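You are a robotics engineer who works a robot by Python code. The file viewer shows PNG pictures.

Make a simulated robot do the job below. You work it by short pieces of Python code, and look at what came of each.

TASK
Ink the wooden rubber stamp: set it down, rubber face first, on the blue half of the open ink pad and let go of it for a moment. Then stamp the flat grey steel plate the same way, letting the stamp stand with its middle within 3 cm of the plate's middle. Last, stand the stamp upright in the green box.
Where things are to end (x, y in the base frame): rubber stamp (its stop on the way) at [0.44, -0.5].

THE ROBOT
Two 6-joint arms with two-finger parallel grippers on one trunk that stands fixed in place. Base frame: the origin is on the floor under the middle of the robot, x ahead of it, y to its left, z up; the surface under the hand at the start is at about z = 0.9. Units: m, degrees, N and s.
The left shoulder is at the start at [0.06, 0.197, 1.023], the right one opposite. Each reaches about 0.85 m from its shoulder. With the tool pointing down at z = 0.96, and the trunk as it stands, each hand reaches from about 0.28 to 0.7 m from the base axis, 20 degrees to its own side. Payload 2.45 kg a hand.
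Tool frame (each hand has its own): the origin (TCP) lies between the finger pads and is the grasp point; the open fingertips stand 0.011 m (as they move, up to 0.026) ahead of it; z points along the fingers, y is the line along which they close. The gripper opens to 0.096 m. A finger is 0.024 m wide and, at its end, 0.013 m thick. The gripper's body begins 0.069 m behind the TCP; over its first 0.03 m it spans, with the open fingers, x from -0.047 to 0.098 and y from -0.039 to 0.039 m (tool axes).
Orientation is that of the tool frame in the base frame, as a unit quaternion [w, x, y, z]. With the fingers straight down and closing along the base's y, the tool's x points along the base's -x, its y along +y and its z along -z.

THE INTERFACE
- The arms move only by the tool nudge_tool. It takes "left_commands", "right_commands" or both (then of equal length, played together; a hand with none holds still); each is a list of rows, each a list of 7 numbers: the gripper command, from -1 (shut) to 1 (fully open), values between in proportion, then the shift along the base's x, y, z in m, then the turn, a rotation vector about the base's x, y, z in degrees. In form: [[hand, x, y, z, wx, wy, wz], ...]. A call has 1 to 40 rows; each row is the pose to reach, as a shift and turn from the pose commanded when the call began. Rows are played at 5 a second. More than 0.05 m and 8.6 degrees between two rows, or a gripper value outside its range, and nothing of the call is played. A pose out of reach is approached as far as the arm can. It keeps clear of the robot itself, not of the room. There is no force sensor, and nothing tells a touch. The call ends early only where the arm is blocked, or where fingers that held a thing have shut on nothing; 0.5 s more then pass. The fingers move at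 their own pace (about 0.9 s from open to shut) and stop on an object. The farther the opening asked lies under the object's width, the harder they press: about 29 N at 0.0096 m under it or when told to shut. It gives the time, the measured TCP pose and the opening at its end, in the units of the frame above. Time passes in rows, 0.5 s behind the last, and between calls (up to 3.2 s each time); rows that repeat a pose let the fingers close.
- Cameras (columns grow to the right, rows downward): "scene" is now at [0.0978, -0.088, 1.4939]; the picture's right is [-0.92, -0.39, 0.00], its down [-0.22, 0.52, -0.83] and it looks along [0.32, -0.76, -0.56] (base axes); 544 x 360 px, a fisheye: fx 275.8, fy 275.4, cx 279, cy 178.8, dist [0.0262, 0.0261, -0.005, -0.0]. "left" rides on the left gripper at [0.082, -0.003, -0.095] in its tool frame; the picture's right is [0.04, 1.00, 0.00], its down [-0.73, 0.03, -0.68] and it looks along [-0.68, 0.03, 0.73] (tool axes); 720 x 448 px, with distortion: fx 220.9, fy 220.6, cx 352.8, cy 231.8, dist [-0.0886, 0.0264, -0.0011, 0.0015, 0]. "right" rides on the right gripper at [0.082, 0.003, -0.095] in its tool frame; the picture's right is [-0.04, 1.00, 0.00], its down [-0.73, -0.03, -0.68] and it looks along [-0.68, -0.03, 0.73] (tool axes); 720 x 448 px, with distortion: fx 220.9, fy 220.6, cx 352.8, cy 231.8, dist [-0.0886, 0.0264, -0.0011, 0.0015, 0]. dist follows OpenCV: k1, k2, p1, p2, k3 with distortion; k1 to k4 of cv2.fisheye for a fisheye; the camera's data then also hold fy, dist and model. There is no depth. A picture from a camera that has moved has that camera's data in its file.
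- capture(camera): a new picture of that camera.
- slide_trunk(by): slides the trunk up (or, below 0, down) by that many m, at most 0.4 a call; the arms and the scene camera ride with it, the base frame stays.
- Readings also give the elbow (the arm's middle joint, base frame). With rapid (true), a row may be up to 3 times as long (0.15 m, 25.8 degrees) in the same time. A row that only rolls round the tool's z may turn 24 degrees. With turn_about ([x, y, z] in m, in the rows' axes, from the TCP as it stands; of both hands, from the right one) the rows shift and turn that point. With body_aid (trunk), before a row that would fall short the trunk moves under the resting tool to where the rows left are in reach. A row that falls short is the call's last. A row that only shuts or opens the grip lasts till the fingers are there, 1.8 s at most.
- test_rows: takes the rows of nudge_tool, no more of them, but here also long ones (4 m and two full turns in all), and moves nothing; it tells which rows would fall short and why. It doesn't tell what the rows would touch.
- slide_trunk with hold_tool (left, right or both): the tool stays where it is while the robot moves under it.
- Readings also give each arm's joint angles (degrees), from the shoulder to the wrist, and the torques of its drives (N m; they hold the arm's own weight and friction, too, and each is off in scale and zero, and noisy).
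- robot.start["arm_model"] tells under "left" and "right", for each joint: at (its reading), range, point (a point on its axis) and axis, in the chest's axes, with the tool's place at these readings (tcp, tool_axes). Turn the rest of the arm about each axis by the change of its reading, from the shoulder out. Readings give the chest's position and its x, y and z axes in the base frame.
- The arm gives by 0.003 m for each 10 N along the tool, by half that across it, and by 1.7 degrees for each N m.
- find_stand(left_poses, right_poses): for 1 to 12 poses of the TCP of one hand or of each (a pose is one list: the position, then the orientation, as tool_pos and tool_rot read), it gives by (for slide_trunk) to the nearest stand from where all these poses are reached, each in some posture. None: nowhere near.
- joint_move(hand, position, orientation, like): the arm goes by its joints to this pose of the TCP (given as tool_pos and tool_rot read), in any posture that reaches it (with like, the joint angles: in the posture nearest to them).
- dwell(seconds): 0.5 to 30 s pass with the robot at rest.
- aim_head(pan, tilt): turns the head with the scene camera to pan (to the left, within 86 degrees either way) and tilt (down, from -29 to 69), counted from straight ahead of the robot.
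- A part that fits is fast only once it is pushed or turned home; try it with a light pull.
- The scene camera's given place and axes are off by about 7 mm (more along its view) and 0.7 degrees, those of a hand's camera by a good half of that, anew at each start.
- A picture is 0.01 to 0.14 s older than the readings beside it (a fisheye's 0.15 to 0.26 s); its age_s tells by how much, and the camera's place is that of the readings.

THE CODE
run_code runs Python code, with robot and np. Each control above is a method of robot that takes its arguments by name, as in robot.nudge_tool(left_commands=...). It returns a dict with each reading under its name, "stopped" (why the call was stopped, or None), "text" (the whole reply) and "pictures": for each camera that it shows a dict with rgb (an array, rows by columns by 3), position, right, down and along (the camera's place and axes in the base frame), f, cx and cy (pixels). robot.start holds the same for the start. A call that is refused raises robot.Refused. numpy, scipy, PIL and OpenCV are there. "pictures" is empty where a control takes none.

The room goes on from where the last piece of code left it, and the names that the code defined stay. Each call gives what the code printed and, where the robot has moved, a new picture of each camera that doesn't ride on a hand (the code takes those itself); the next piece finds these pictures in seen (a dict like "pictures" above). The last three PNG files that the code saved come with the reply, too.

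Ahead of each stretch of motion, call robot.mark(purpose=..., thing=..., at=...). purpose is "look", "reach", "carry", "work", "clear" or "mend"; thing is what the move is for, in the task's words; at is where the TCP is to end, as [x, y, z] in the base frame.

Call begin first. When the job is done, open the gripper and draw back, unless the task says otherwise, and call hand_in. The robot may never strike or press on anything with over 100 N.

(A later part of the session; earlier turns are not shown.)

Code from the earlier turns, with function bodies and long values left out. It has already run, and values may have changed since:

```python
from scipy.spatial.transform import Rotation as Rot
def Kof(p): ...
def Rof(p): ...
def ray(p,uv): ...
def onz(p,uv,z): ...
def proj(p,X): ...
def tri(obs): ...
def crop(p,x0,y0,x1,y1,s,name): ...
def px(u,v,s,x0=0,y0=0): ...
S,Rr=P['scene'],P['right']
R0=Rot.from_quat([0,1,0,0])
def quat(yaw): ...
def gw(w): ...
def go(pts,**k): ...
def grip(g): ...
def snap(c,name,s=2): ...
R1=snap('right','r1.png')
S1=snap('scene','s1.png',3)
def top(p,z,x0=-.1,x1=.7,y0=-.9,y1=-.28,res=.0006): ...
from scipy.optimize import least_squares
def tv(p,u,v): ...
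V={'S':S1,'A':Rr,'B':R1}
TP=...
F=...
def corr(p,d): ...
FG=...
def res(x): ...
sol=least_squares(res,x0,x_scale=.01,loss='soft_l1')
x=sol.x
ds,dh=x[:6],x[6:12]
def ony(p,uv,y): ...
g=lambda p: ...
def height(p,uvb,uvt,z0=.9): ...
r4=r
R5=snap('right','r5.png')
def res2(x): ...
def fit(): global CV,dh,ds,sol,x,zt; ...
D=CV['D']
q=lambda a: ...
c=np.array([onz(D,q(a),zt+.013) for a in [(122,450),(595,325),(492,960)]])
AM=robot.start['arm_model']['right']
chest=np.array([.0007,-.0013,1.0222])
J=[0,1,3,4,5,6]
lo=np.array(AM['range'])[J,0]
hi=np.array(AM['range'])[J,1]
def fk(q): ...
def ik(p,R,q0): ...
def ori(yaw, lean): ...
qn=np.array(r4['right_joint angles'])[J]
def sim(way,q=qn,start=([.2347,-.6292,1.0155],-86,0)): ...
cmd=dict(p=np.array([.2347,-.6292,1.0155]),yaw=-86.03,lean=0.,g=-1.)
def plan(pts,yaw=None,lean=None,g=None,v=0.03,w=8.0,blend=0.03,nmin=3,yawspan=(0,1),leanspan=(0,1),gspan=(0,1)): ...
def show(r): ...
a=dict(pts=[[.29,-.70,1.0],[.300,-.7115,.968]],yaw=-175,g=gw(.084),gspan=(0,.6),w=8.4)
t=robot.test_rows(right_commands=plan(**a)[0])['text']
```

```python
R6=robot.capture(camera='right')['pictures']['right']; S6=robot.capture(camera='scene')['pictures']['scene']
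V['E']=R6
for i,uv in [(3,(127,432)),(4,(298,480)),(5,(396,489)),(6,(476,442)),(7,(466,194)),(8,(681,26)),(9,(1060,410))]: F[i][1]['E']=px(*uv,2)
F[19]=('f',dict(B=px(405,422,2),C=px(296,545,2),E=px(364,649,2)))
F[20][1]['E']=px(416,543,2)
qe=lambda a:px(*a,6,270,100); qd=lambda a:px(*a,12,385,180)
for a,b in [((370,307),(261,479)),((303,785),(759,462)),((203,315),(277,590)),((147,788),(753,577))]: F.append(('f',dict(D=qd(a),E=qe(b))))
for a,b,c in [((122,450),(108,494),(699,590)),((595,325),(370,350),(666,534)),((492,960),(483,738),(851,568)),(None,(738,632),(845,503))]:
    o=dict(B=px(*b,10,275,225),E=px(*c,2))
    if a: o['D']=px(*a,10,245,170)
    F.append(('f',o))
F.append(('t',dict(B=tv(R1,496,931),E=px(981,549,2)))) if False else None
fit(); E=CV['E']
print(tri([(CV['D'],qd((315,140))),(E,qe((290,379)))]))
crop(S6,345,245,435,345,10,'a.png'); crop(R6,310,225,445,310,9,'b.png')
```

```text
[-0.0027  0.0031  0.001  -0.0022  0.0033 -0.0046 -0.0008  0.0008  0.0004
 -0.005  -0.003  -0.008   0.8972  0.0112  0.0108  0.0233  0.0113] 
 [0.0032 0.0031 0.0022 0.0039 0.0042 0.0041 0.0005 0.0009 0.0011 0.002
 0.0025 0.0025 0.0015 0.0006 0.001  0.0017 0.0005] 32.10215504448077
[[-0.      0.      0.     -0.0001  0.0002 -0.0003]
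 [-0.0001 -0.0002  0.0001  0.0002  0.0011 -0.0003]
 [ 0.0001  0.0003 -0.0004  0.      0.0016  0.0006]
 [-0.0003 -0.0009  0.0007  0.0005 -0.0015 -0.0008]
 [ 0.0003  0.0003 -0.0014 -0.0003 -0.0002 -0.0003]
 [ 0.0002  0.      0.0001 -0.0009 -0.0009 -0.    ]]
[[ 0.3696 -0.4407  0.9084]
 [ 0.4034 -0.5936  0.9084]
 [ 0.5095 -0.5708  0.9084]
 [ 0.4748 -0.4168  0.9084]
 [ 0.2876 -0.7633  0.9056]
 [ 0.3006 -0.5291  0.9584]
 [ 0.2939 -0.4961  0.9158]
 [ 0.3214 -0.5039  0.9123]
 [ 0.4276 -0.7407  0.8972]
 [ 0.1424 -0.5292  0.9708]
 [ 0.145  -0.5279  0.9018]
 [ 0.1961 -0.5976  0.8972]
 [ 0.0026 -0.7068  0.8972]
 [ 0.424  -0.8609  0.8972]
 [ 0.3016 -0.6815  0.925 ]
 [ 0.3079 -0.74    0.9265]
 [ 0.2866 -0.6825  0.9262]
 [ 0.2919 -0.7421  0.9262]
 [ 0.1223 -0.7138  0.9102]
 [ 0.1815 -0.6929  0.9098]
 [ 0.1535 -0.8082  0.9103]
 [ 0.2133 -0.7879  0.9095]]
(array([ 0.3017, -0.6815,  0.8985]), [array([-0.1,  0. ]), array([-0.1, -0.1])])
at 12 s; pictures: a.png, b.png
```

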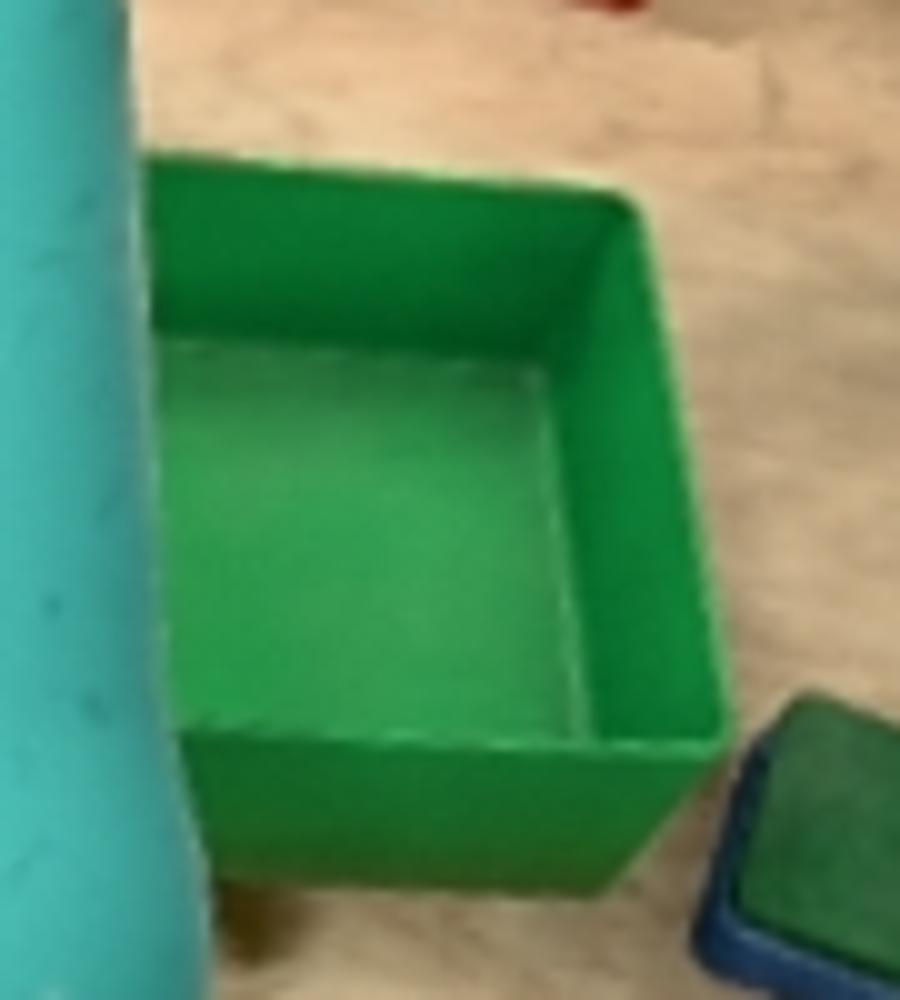

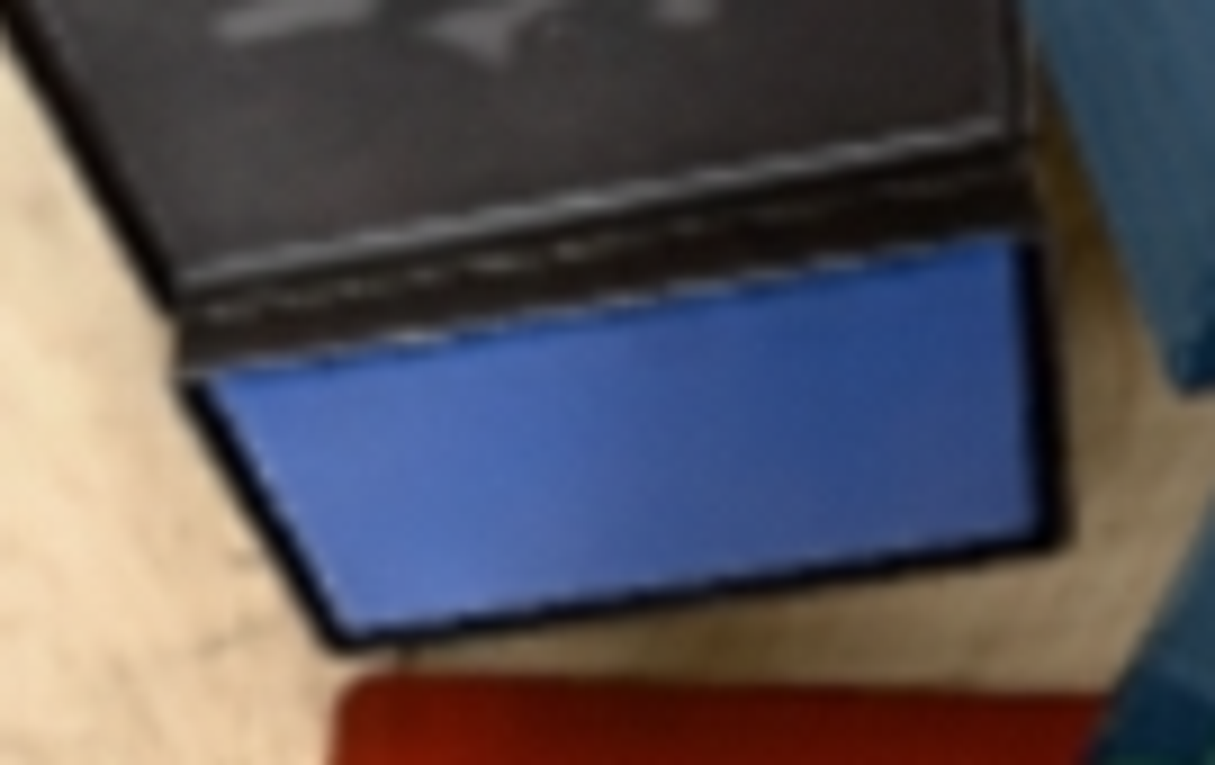

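```python
robot.mark(purpose='mend',thing='fallen rubber stamp',at=[.299,-.7112,.929])
rows,new=plan([[.299,-.7112,.929]],yaw=-174.6,g=gw(.078),v=.02)
rows.append([gw(.051)]+rows[-1][1:]); r7=robot.nudge_tool(right_commands=rows); cmd.update(new); cmd['g']=gw(.051); show(r7)
R7=snap('right','r7.png'); crop(R7,270,100,440,260,6,'a.png')
```

```text
t 13.2 stopped None pos [0.3003, -0.7112, 0.9309] cmd [ 0.299  -0.7112  0.929 ] yaw,lean,roll [-174.4983   -0.0055   -0.1144] w 0.0599 
 q [61.4, 33.4, 0.0, 55.7, -9.7, 73.3, 114.5] tq [-2.63, -18.12, -0.25, -6.97, -0.01, 0.05, 0.0] chest [0.0007, -0.0012, 1.0222]
at 13 s; pictures: scene, r7.png, a.png
```

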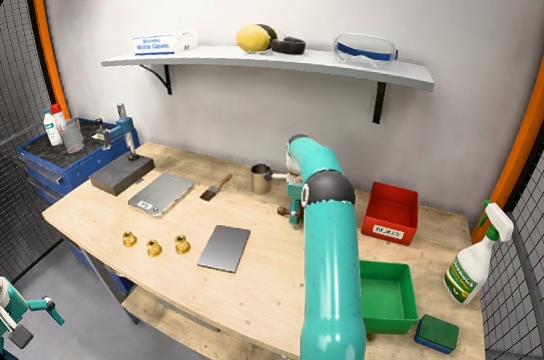

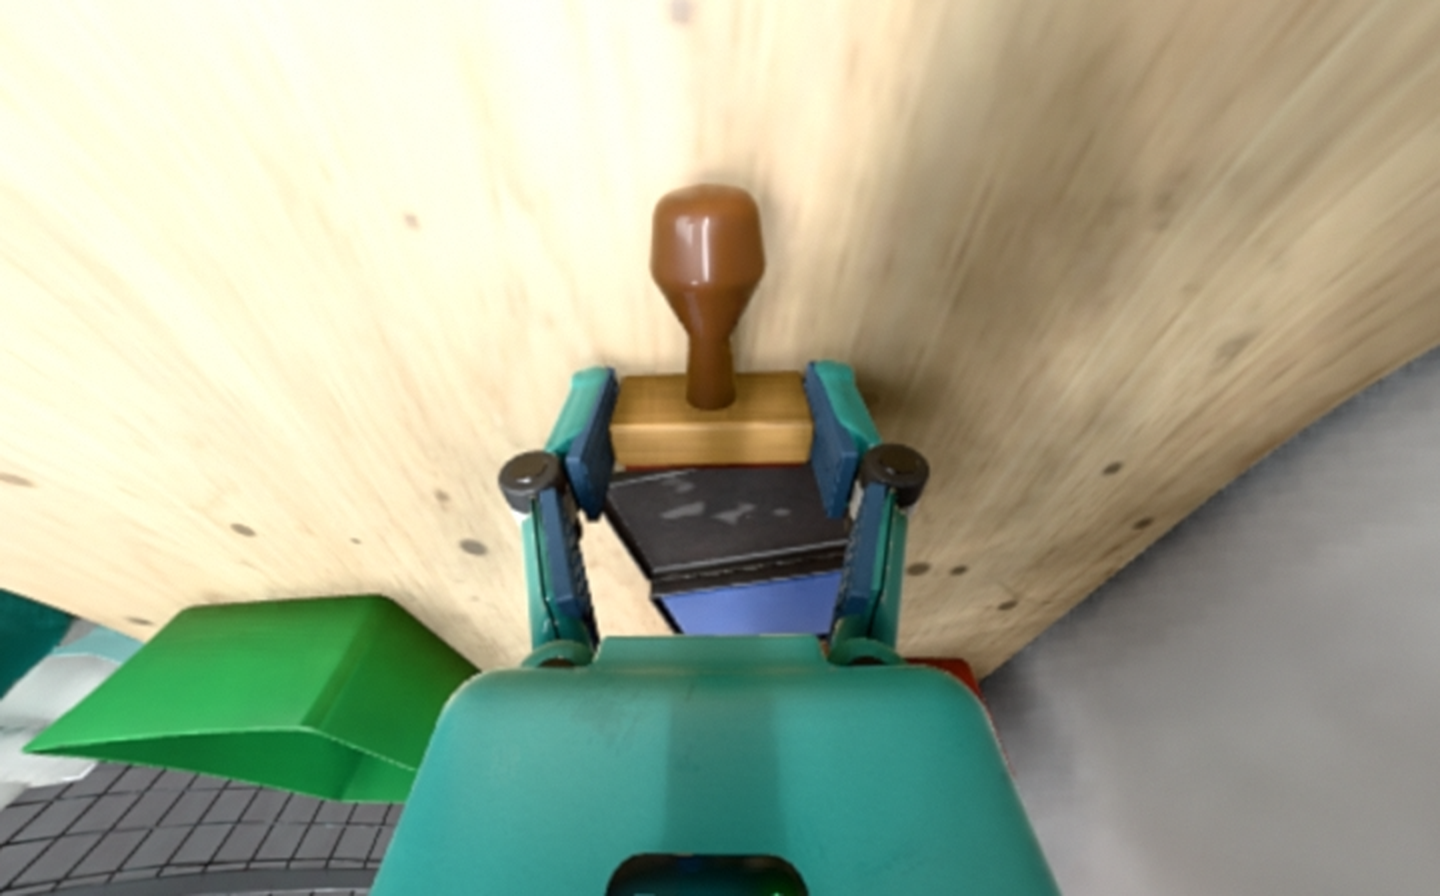

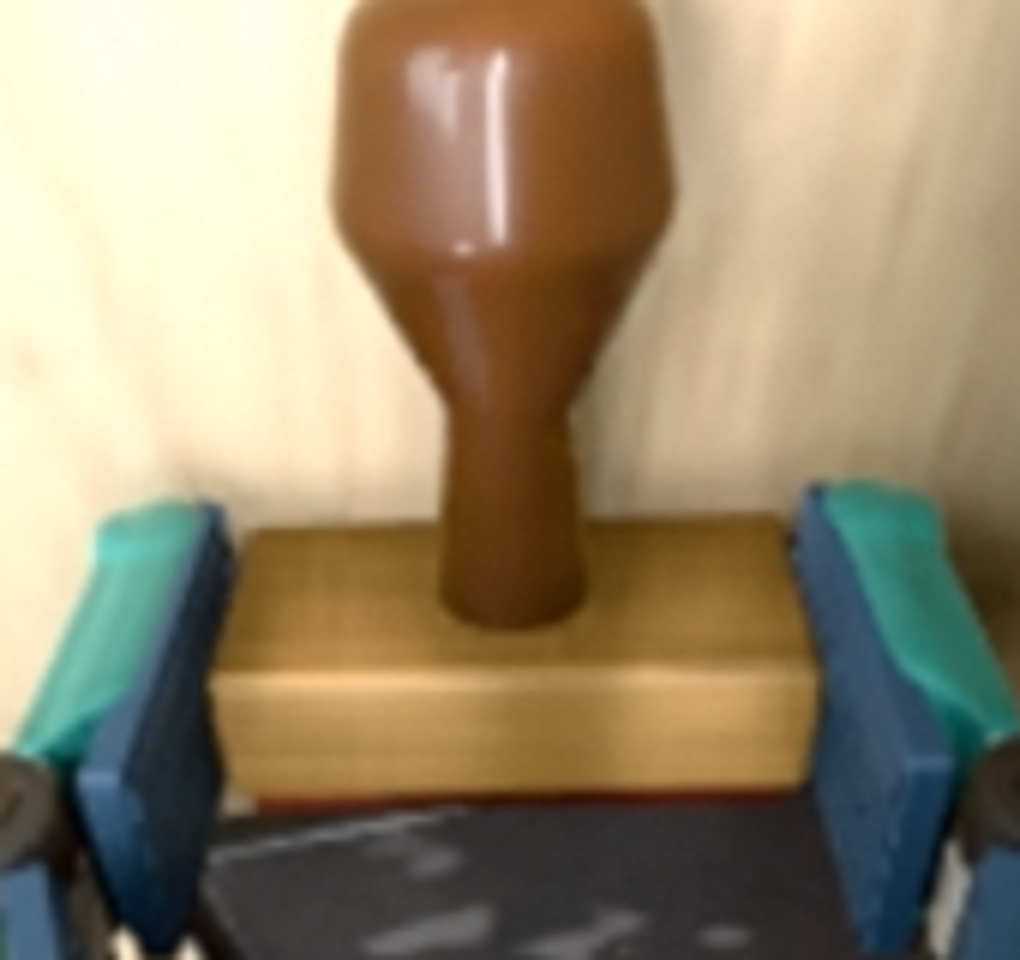

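```python
def test(way):
    O0=ori(cmd['yaw'],cmd['lean'])
    return robot.test_rows(right_commands=[[float(cmd['g']),*map(float,np.array(p)-cmd['p']),*map(float,(ori(y,l)*O0.inv()).as_rotvec(degrees=True))] for p,y,l in way])['text']
way=[([.299,-.711,.95],-174.6,0),([.285,-.625,.95],-90,0),([.285,-.625,.929],-90,0),([.285,-.612,.926],-90,40),([.28,-.63,.99],-80,20),([.24,-.69,.99],-35,-15),([.18,-.745,.97],18.4,-50),([.183,-.745,.937],18.4,-50),([.168,-.751,.937],18.4,0),([.168,-.751,.97],18.4,0),([.44,-.504,.97],12,0),([.44,-.504,.935],12,0),([.40,-.504,1.03],12,0),([.032,-.478,1.03],12,0),([.032,-.478,.927],12,0)]
print(test(way)); sim(way,q=np.array(r7['right_joint angles'])[J],start=(cmd['p'],cmd['yaw'],0))
```

```text
right hand would fall short: row 7, 8, 9, 10, 11, 12, 13, 14, 15 (row 7: joint 6 at its end (1 is at the shoulder); short by 0.034 m and 126.0 degrees; another posture of the arm reaches the last pose; with body_aid the robot looks for a place from which the rows are in reach)
([0.299, -0.711, 0.95], -174.6, 0) [ 61.  33.  54. -10.  76. 115.] 0.0 1 wrist [ 0.299 -0.711  1.172]
([0.285, -0.625, 0.95], -90, 0) [ 57.  17.  86. -12.  61.  37.] 0.0 10 wrist [ 0.285 -0.625  1.172]
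([0.285, -0.625, 0.929], -90, 0) [ 58.  18.  87. -12.  58.  37.] 0.0 0 wrist [ 0.285 -0.625  1.151]
([0.285, -0.612, 0.926], -90, 40) [ 46.   9. 123. -94.  37. 121.] 0.0 14 wrist [ 0.285 -0.47   1.096]
([0.28, -0.63, 0.99], -80, 20) [ 53.   4. 102. -30.  42.  43.] 0.0 11 wrist [ 0.267 -0.555  1.198]
([0.24, -0.69, 0.99], -35, -15) [ 62.  33.  46. -16.  96. -28.] 0.0 15 wrist [ 0.287 -0.723  1.204]
([0.18, -0.745, 0.97], 18.4, -50) [ 57.  37.  59. -59.  88. -62.] 0.0 8 wrist [ 0.341 -0.691  1.112]
([0.183, -0.745, 0.937], 18.4, -50) [ 57.  39.  61. -59.  86. -58.] 0.0 0 wrist [ 0.344 -0.691  1.079]
([0.168, -0.751, 0.937], 18.4, 0) [ 77.  31.  57.  -5.  73. -95.] 0.0 8 wrist [ 0.168 -0.751  1.159]
([0.168, -0.751, 0.97], 18.4, 0) [ 77.  30.  53.  -5.  78. -95.] 0.0 1 wrist [ 0.168 -0.751  1.192]
([0.44, -0.504, 0.97], 12, 0) [ 31.  22.  82. -19.  66. -37.] 0.0 10 wrist [ 0.44  -0.504  1.192]
([0.44, -0.504, 0.935], 12, 0) [ 32.  24.  85. -19.  61. -36.] 0.0 1 wrist [ 0.44  -0.504  1.157]
([0.4, -0.504, 1.03], 12, 0) [ 32.  13.  84. -18.  73. -40.] 0.0 2 wrist [ 0.4   -0.504  1.252]
([0.032, -0.478, 1.03], 12, 0) [  99.  -23.  123.    3.   61. -112.] 0.0 16 wrist [ 0.032 -0.478  1.252]
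([0.032, -0.478, 0.927], 12, 0) [  97.  -13.  135.    4.   38. -112.] 0.0 3 wrist [ 0.032 -0.478  1.149]
at 13 s; pictures: scene
```

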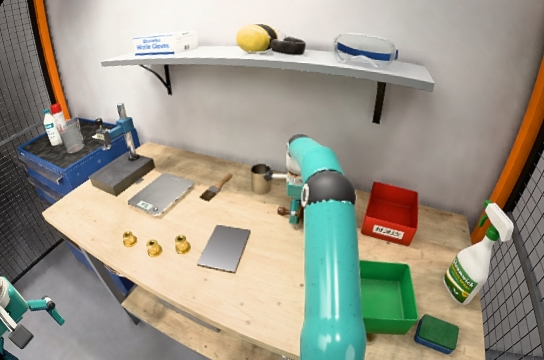

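```python
def test(way):
    O0=ori(cmd['yaw'],cmd['lean']); rows=[]; last=np.zeros(3)
    for p,y,l in way:
        v=(ori(y,l)*O0.inv()).as_rotvec(degrees=True); n=np.linalg.norm(v)
        if n>1: v=min([v,v*(n-360)/n],key=lambda u:np.linalg.norm(u-last))
        last=v; rows.append([float(cmd['g']),*map(float,np.array(p)-cmd['p']),*map(float,v)])
    return robot.test_rows(right_commands=rows)['text']
print(test(way))
```

```text
every row is in reach
at 13 s; pictures: scene
```

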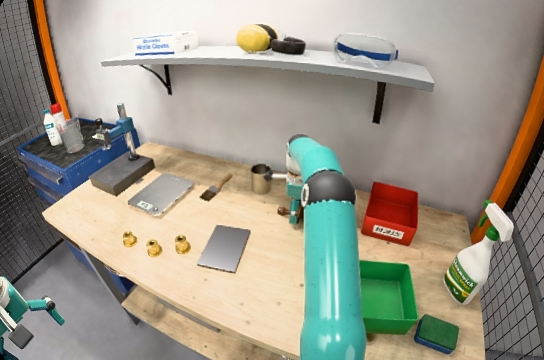

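```python
robot.mark(purpose='mend',thing='fallen rubber stamp, laid nearer for a leaning grip',at=[.29,-.62,.929])
r8=go([[.300,-.709,.953],[.29,-.62,.953],[.29,-.62,.929]],yaw=-90,v=.025,blend=.02,yawspan=(.06,.94),w=8.4)
R8=snap('right','r8.png'); crop(R8,270,100,440,260,6,'a.png')
```

```text
14 rows
t 16.3 stopped None pos [0.2899, -0.6213, 0.9311] cmd [ 0.29  -0.62   0.929] yaw,lean,roll [-89.8379   0.1621  -0.0002] w 0.0599 
 q [56.9, 17.8, 0.0, 87.3, -12.8, 58.5, 38.2] tq [-2.13, -13.65, -0.31, -6.02, 0.23, 0.07, -0.04] chest [0.0006, -0.0011, 1.0223]
at 16 s; pictures: scene, r8.png, a.png
```

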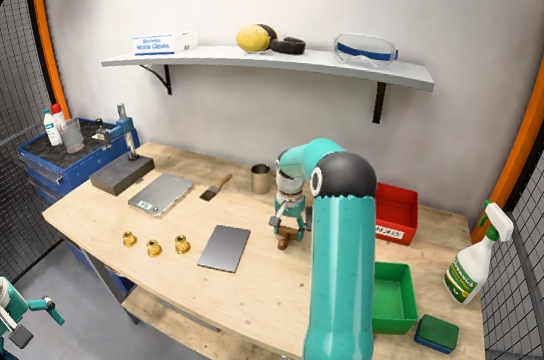

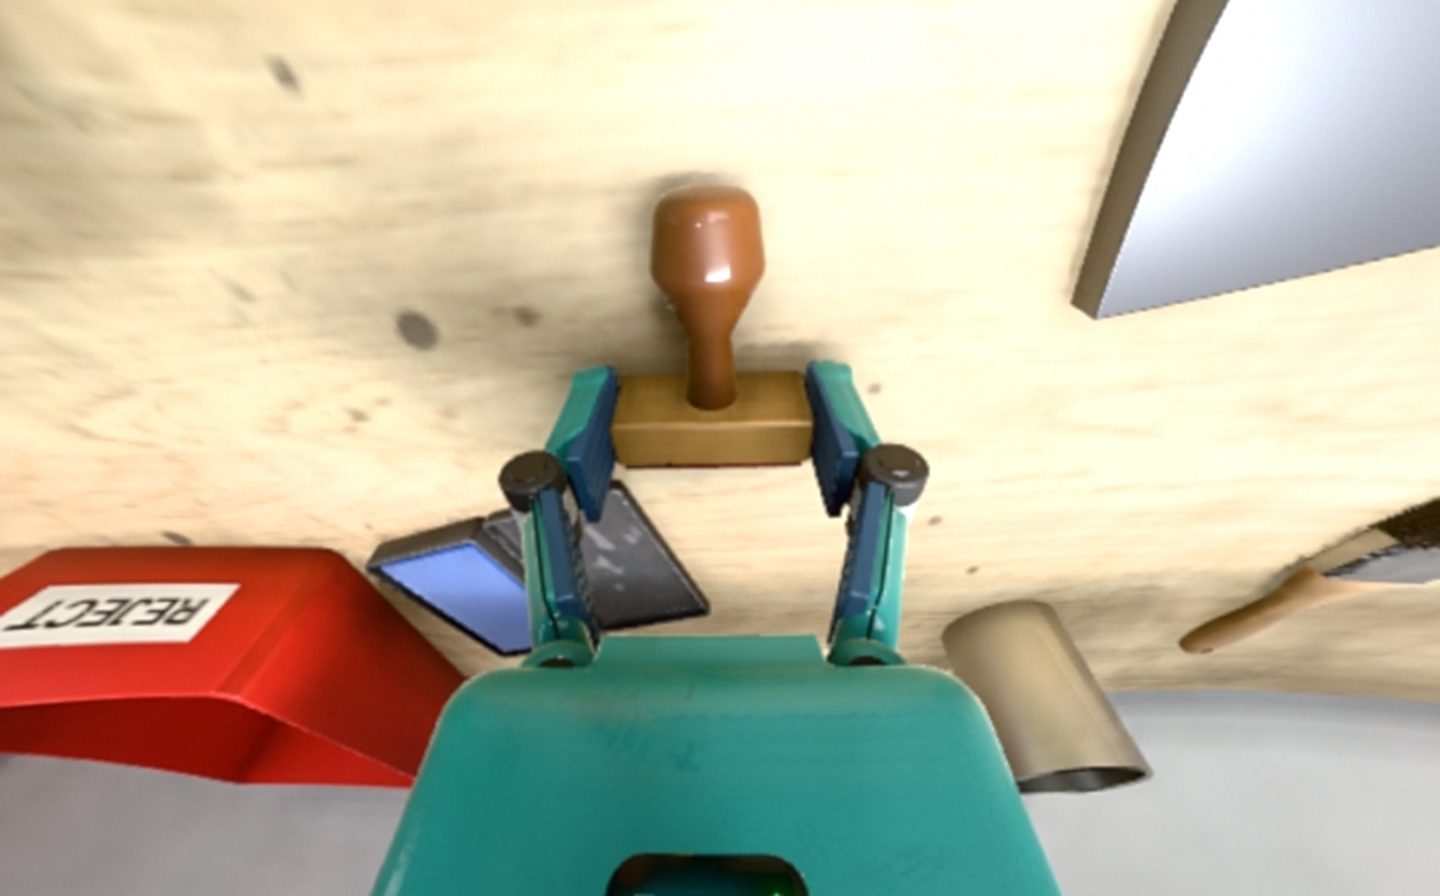

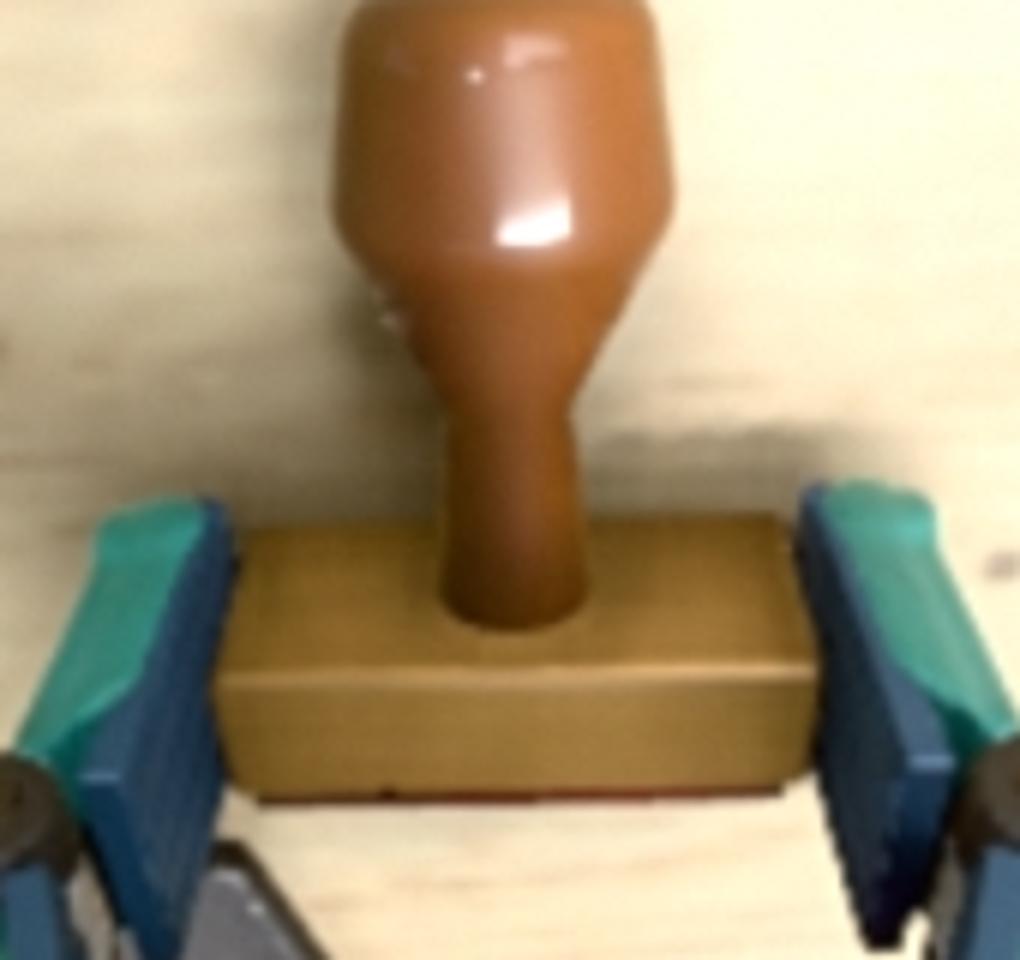

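```python
robot.mark(purpose='mend',thing='rubber stamp, leaning grip to stand it up',at=[.29,-.6067,.925])
cmd['g']=gw(.08)
rows,new=plan([[.29,-.6067,.925]],lean=40,w=6)
rows=[[gw(.08),0,0,0,0,0,0]]+rows
r9=robot.nudge_tool(right_commands=rows); cmd.update(new); show(r9)
R9=snap('right','r9.png'); crop(R9,270,120,440,300,6,'a.png')
```

```text
t 19.1 stopped None pos [0.2911, -0.607, 0.9254] cmd [ 0.29   -0.6067  0.925 ] yaw,lean,roll [-89.7379  40.0977  -0.0094] w 0.0799 
 q [44.5, 8.7, 0.0, 123.3, -93.7, 38.2, 121.2] tq [-2.17, -11.55, -0.19, -5.4, -0.56, 0.56, 0.04] chest [0.0009, -0.0013, 1.0222]
at 19 s; pictures: scene, r9.png, a.png
```

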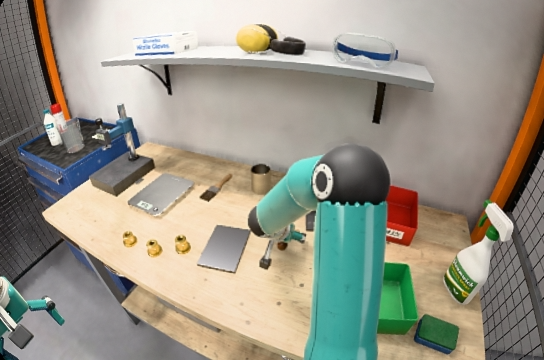

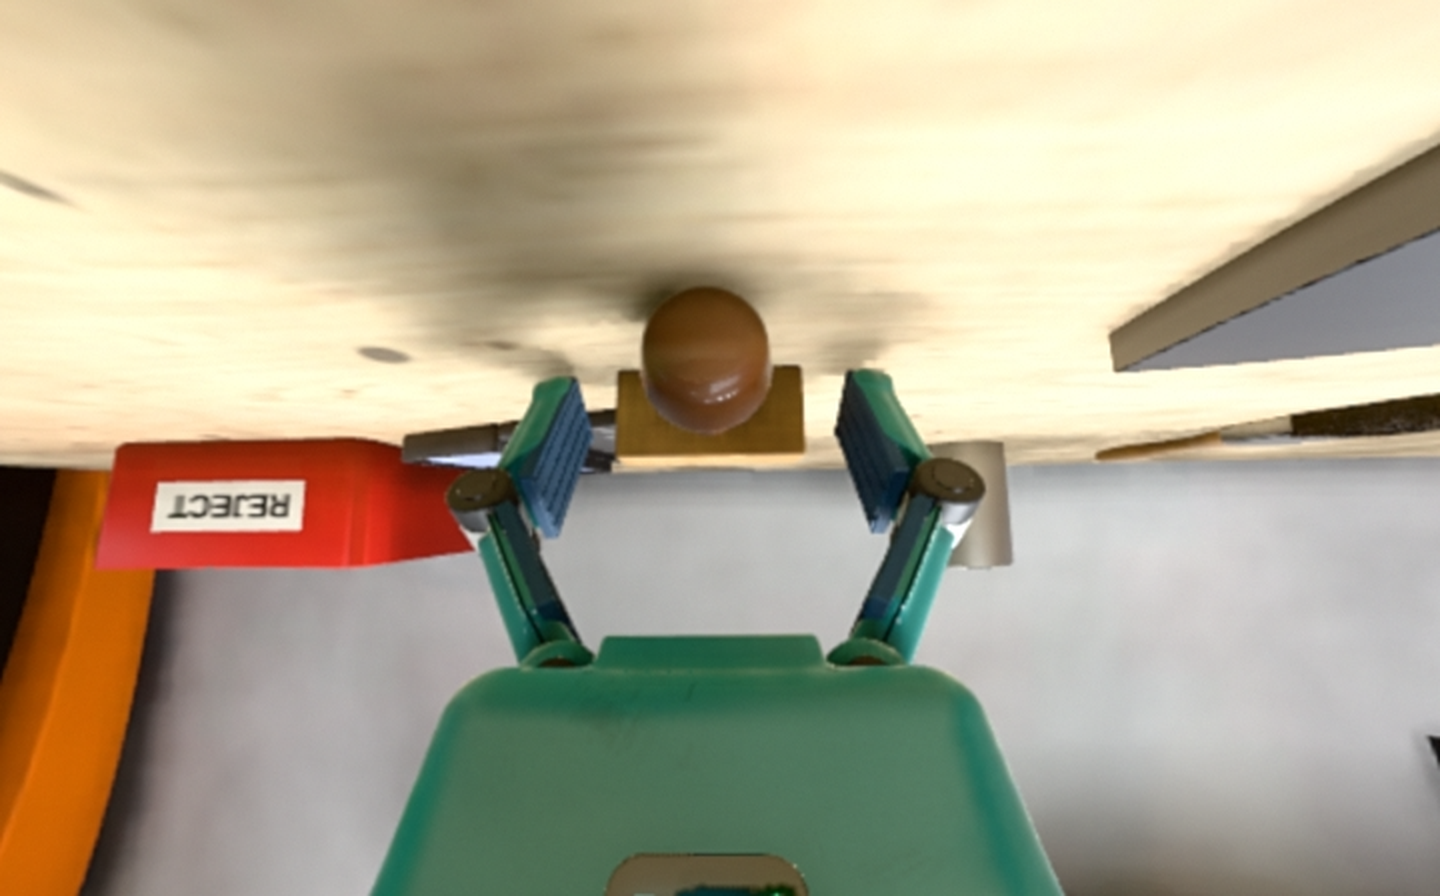

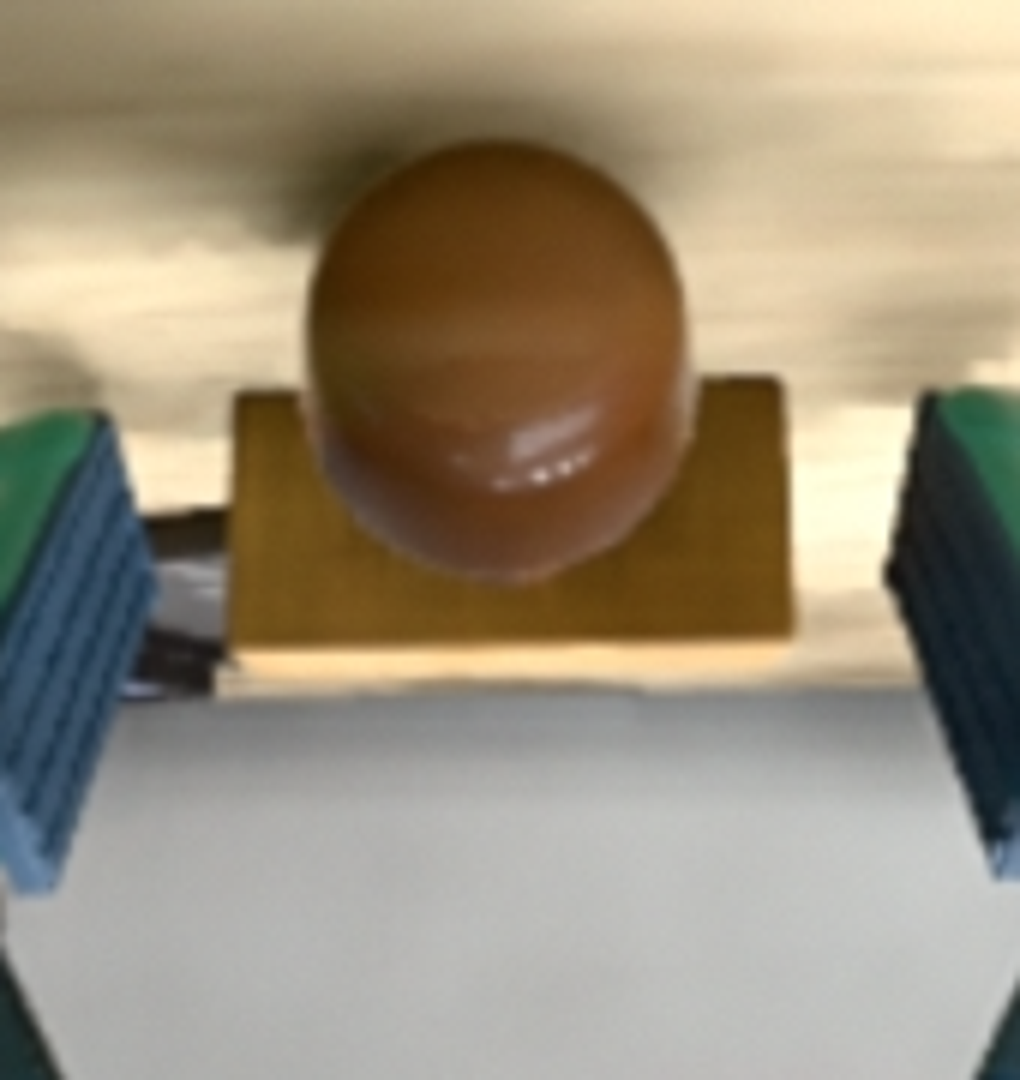

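```python
r10=grip(gw(.051)); R10=robot.capture(camera='right')['pictures']['right']
a=dict(pts=[[.288,-.61,.985],[.183,-.743,.985],[.1811,-.7462,.951]],yaw=18.4,lean=-49.6,v=.025,w=7,blend=.035,yawspan=(.12,.93),leanspan=(.04,.9))
rows,_=plan(**a); t=robot.test_rows(right_commands=rows)['text']; print(t,len(rows))
q=np.array(r10['right_joint angles'])[J]; dq=[]
for X,O in zip(*plan.last):
    q1,e=ik(X,O,q); dq.append(round(np.abs(q1-q).max())); q=q1
print(dq)
if 'every row' in t and .057<r10['right_gripper_width']<.063:
    robot.mark(purpose='carry',thing='rubber stamp to the blue half of the ink pad',at=[.1811,-.7462,.937])
    r11=go(**a); R11=snap('right','r11.png'); crop(R11,270,120,440,300,6,'a.png'); crop(R10,270,120,440,300,6,'b.png')
```

```text
t 20.1 stopped None pos [0.2892, -0.6073, 0.9259] cmd [ 0.29   -0.6067  0.925 ] yaw,lean,roll [-89.7379  40.0977  -0.0094] w 0.0601 
 q [44.6, 8.7, 0.0, 123.3, -93.8, 38.1, 121.2] tq [-2.28, -11.93, -0.22, -5.39, -0.57, 0.43, 0.0] chest [0.0007, -0.0012, 1.0222]
every row is in reach 30
[1, 0, 1, 1, 8, 11, 14, 20, 20, 17, 13, 11, 8, 7, 7, 7, 7, 6, 6, 6, 6, 5, 5, 5, 5, 6, 5, 1, 0, 0, 0]
30 rows
t 26.4 stopped None pos [0.1826, -0.7459, 0.9504] cmd [ 0.1811 -0.7462  0.951 ] yaw,lean,roll [ 18.6041 -49.5485   0.4747] w 0.0601 
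 q [57.4, 38.4, 0.0, 58.8, -58.3, 87.0, -61.0] tq [-2.86, -18.97, -0.24, -6.69, -1.16, 0.55, 0.04] chest [0.0008, -0.0013, 1.0222]
at 26 s; pictures: scene, r11.png, a.png, b.png
```

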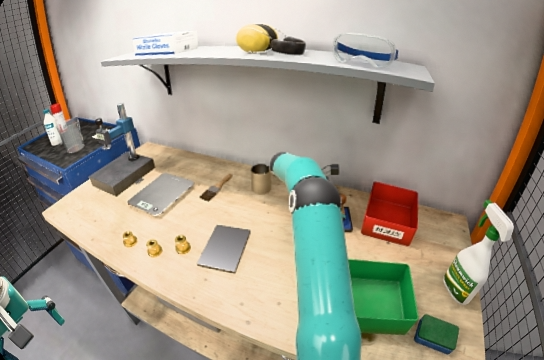

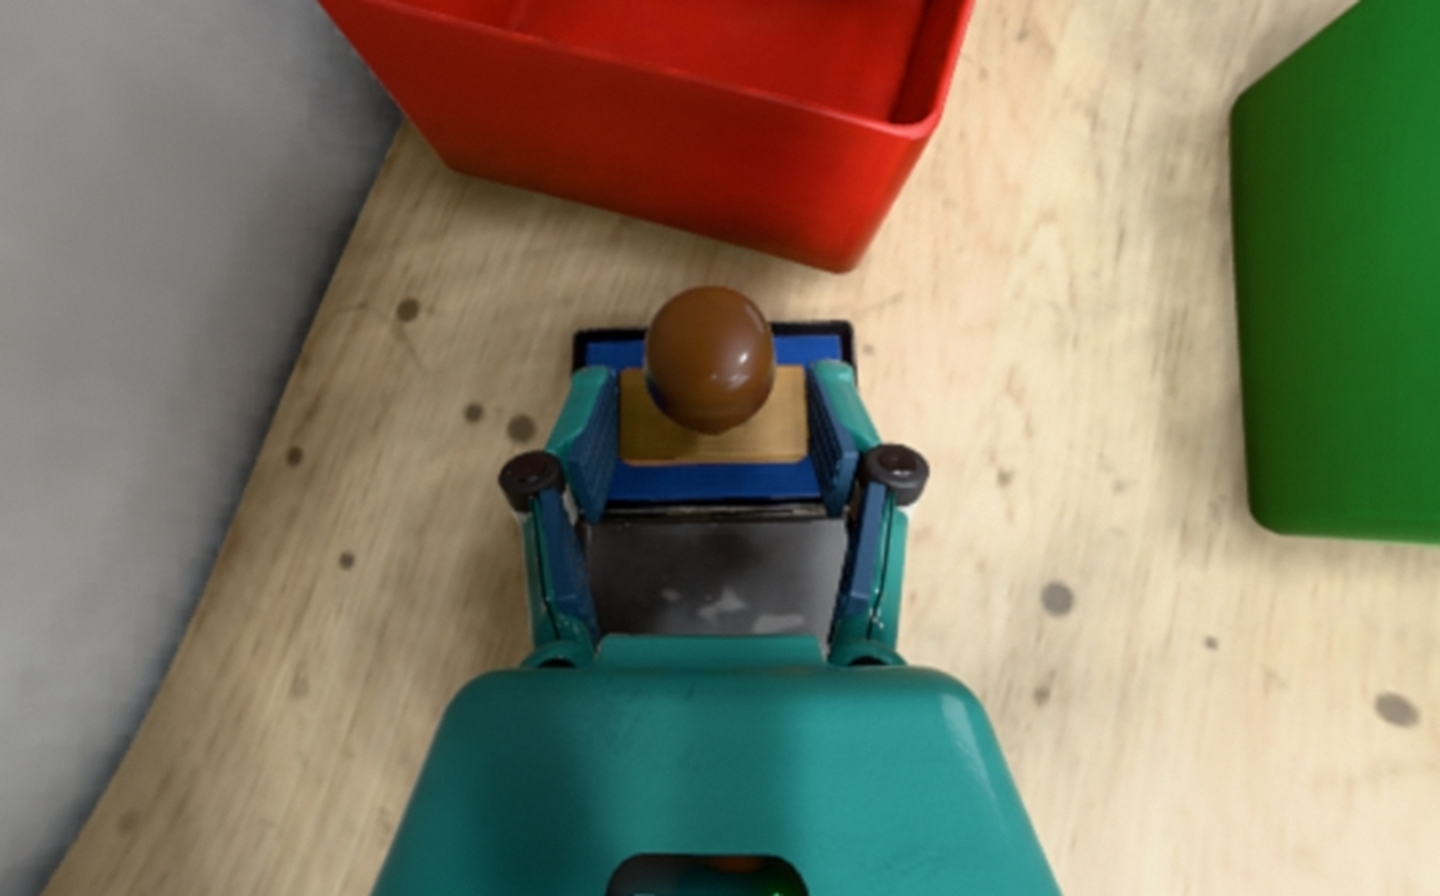

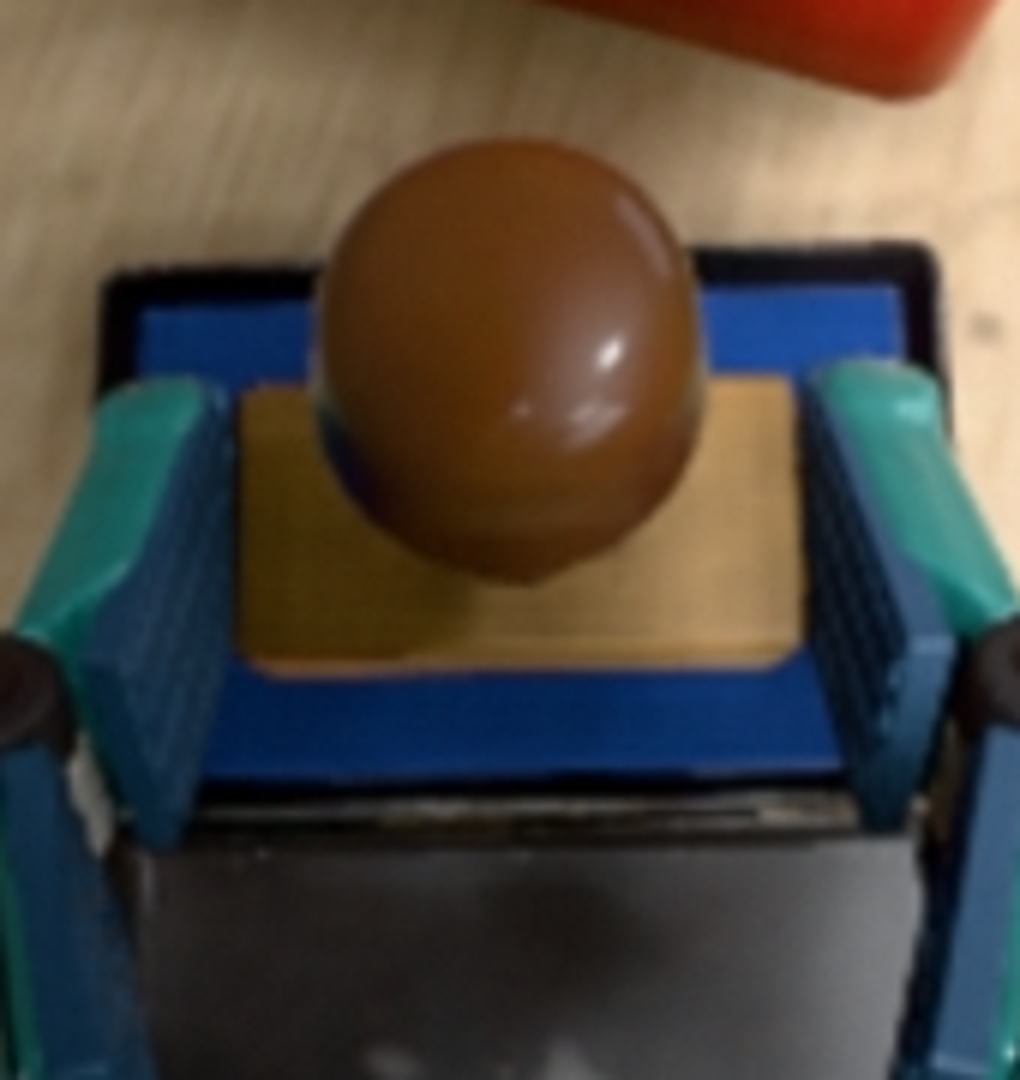

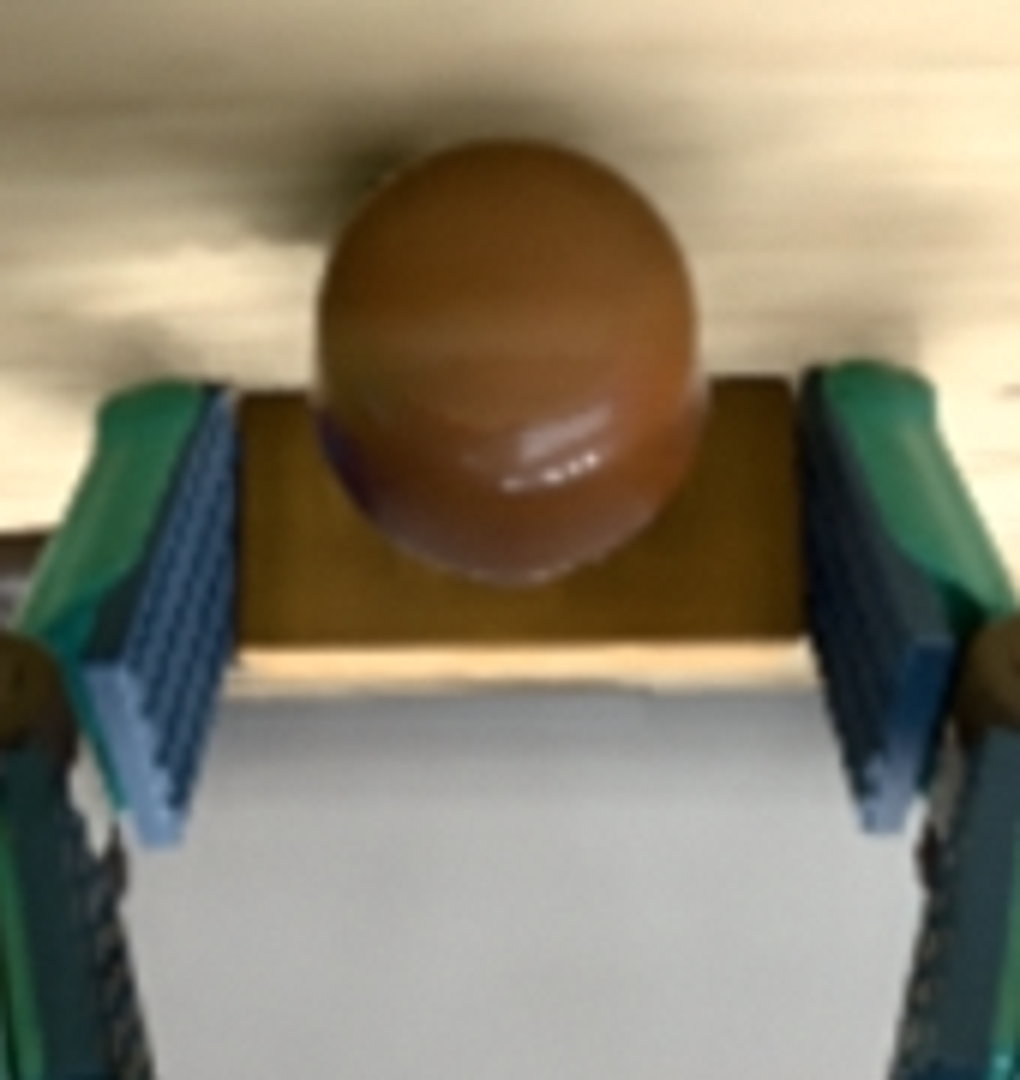

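```python
G=corr(R11,dh); qq=lambda a:px(*a,6,270,120)
def zfrom(p,a,b,L):
    zs=np.arange(.88,1.0,.0002); d=[np.linalg.norm(onz(p,a,z)-onz(p,b,z)) for z in zs]; z=zs[np.argmin(np.abs(np.array(d)-L))]; return onz(p,a,z),onz(p,b,z)
print('blue',zfrom(G,qq((141,310)),qq((897,288)),.0997))
print('block',zfrom(G,qq((242,390)),qq((792,377)),.0603),zfrom(G,qq((235,648)),qq((806,638)),.0603))
print(tri([(G,qq((897,288))),(CV['D'],px(122,450,10,245,170)),(CV['E'],px(699,590,2))]))
print(tri([(G,qq((141,310))),(CV['D'],px(492,960,10,245,170)),(CV['E'],px(851,568,2))]))
H=corr(R9,dh); crop(R9,195,195,315,245,10,'a.png')
print('plate th',height(H,px(1109,334,2),px(1115,371,2),.8975), height(corr(R8,dh),px(1071,302,2),px(1095,320,2),.8975))
```

```text
blue (array([ 0.1516, -0.8097,  0.9098]), array([ 0.1203, -0.7151,  0.9098]))
block (array([ 0.165 , -0.7845,  0.9358]), array([ 0.1463, -0.7272,  0.9358])) (array([ 0.1926, -0.7756,  0.9372]), array([ 0.1739, -0.7183,  0.9372]))
(array([ 0.1209, -0.7145,  0.9091]), [array([0.3, 1.2]), array([-1. ,  0.4]), array([ 0.3, -0.3])])
(array([ 0.1522, -0.8092,  0.9097]), [array([0.4, 0.9]), array([-0.5,  0.1]), array([0.4, 0. ])])
plate th (array([ 0.4037, -0.5969,  0.8975]), np.float64(0.0108), np.float64(0.29435584344641785)) (array([ 0.4027, -0.595 ,  0.8975]), np.float64(0.0118), np.float64(0.6147250320859537))
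at 26 s; pictures: a.png
```

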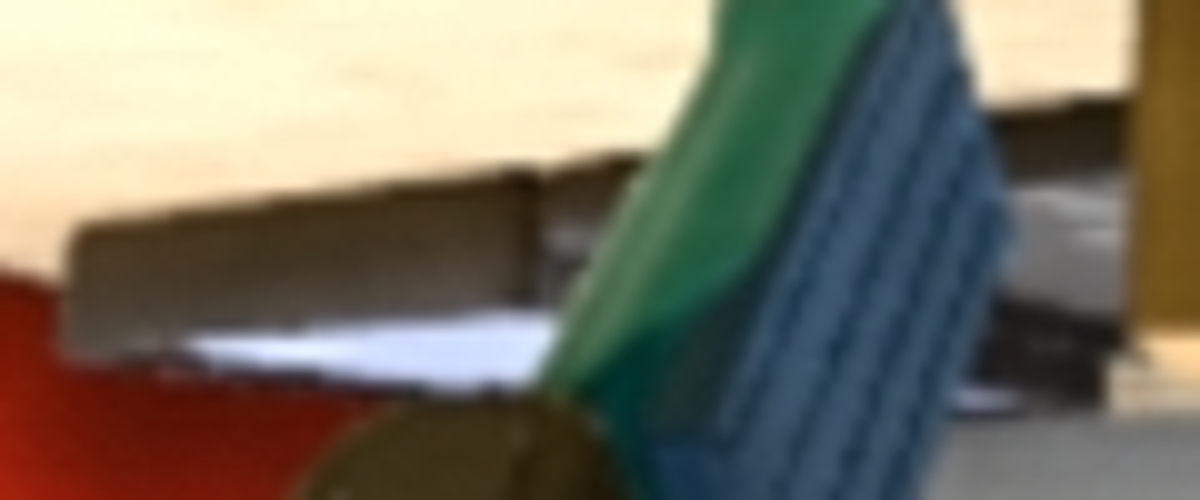

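```python
robot.mark(purpose='carry',thing='rubber stamp onto the blue half of the ink pad',at=[.1795,-.7467,.9385])
r12=go([[.1795,-.7467,.9385]],v=.008); R12=snap('right','r12.png'); crop(R12,270,120,440,300,6,'a.png')
```

```text
3 rows
t 27.3 stopped None pos [0.1804, -0.7469, 0.9424] cmd [ 0.1795 -0.7467  0.9385] yaw,lean,roll [ 18.5822 -49.8182   0.3812] w 0.0601 
 q [57.8, 39.3, 0.0, 59.0, -58.5, 86.3, -60.3] tq [-1.87, -16.3, -0.23, -5.66, -0.52, 0.29, 0.03] chest [0.0007, -0.0008, 1.0224]
at 27 s; pictures: scene, r12.png, a.png
```

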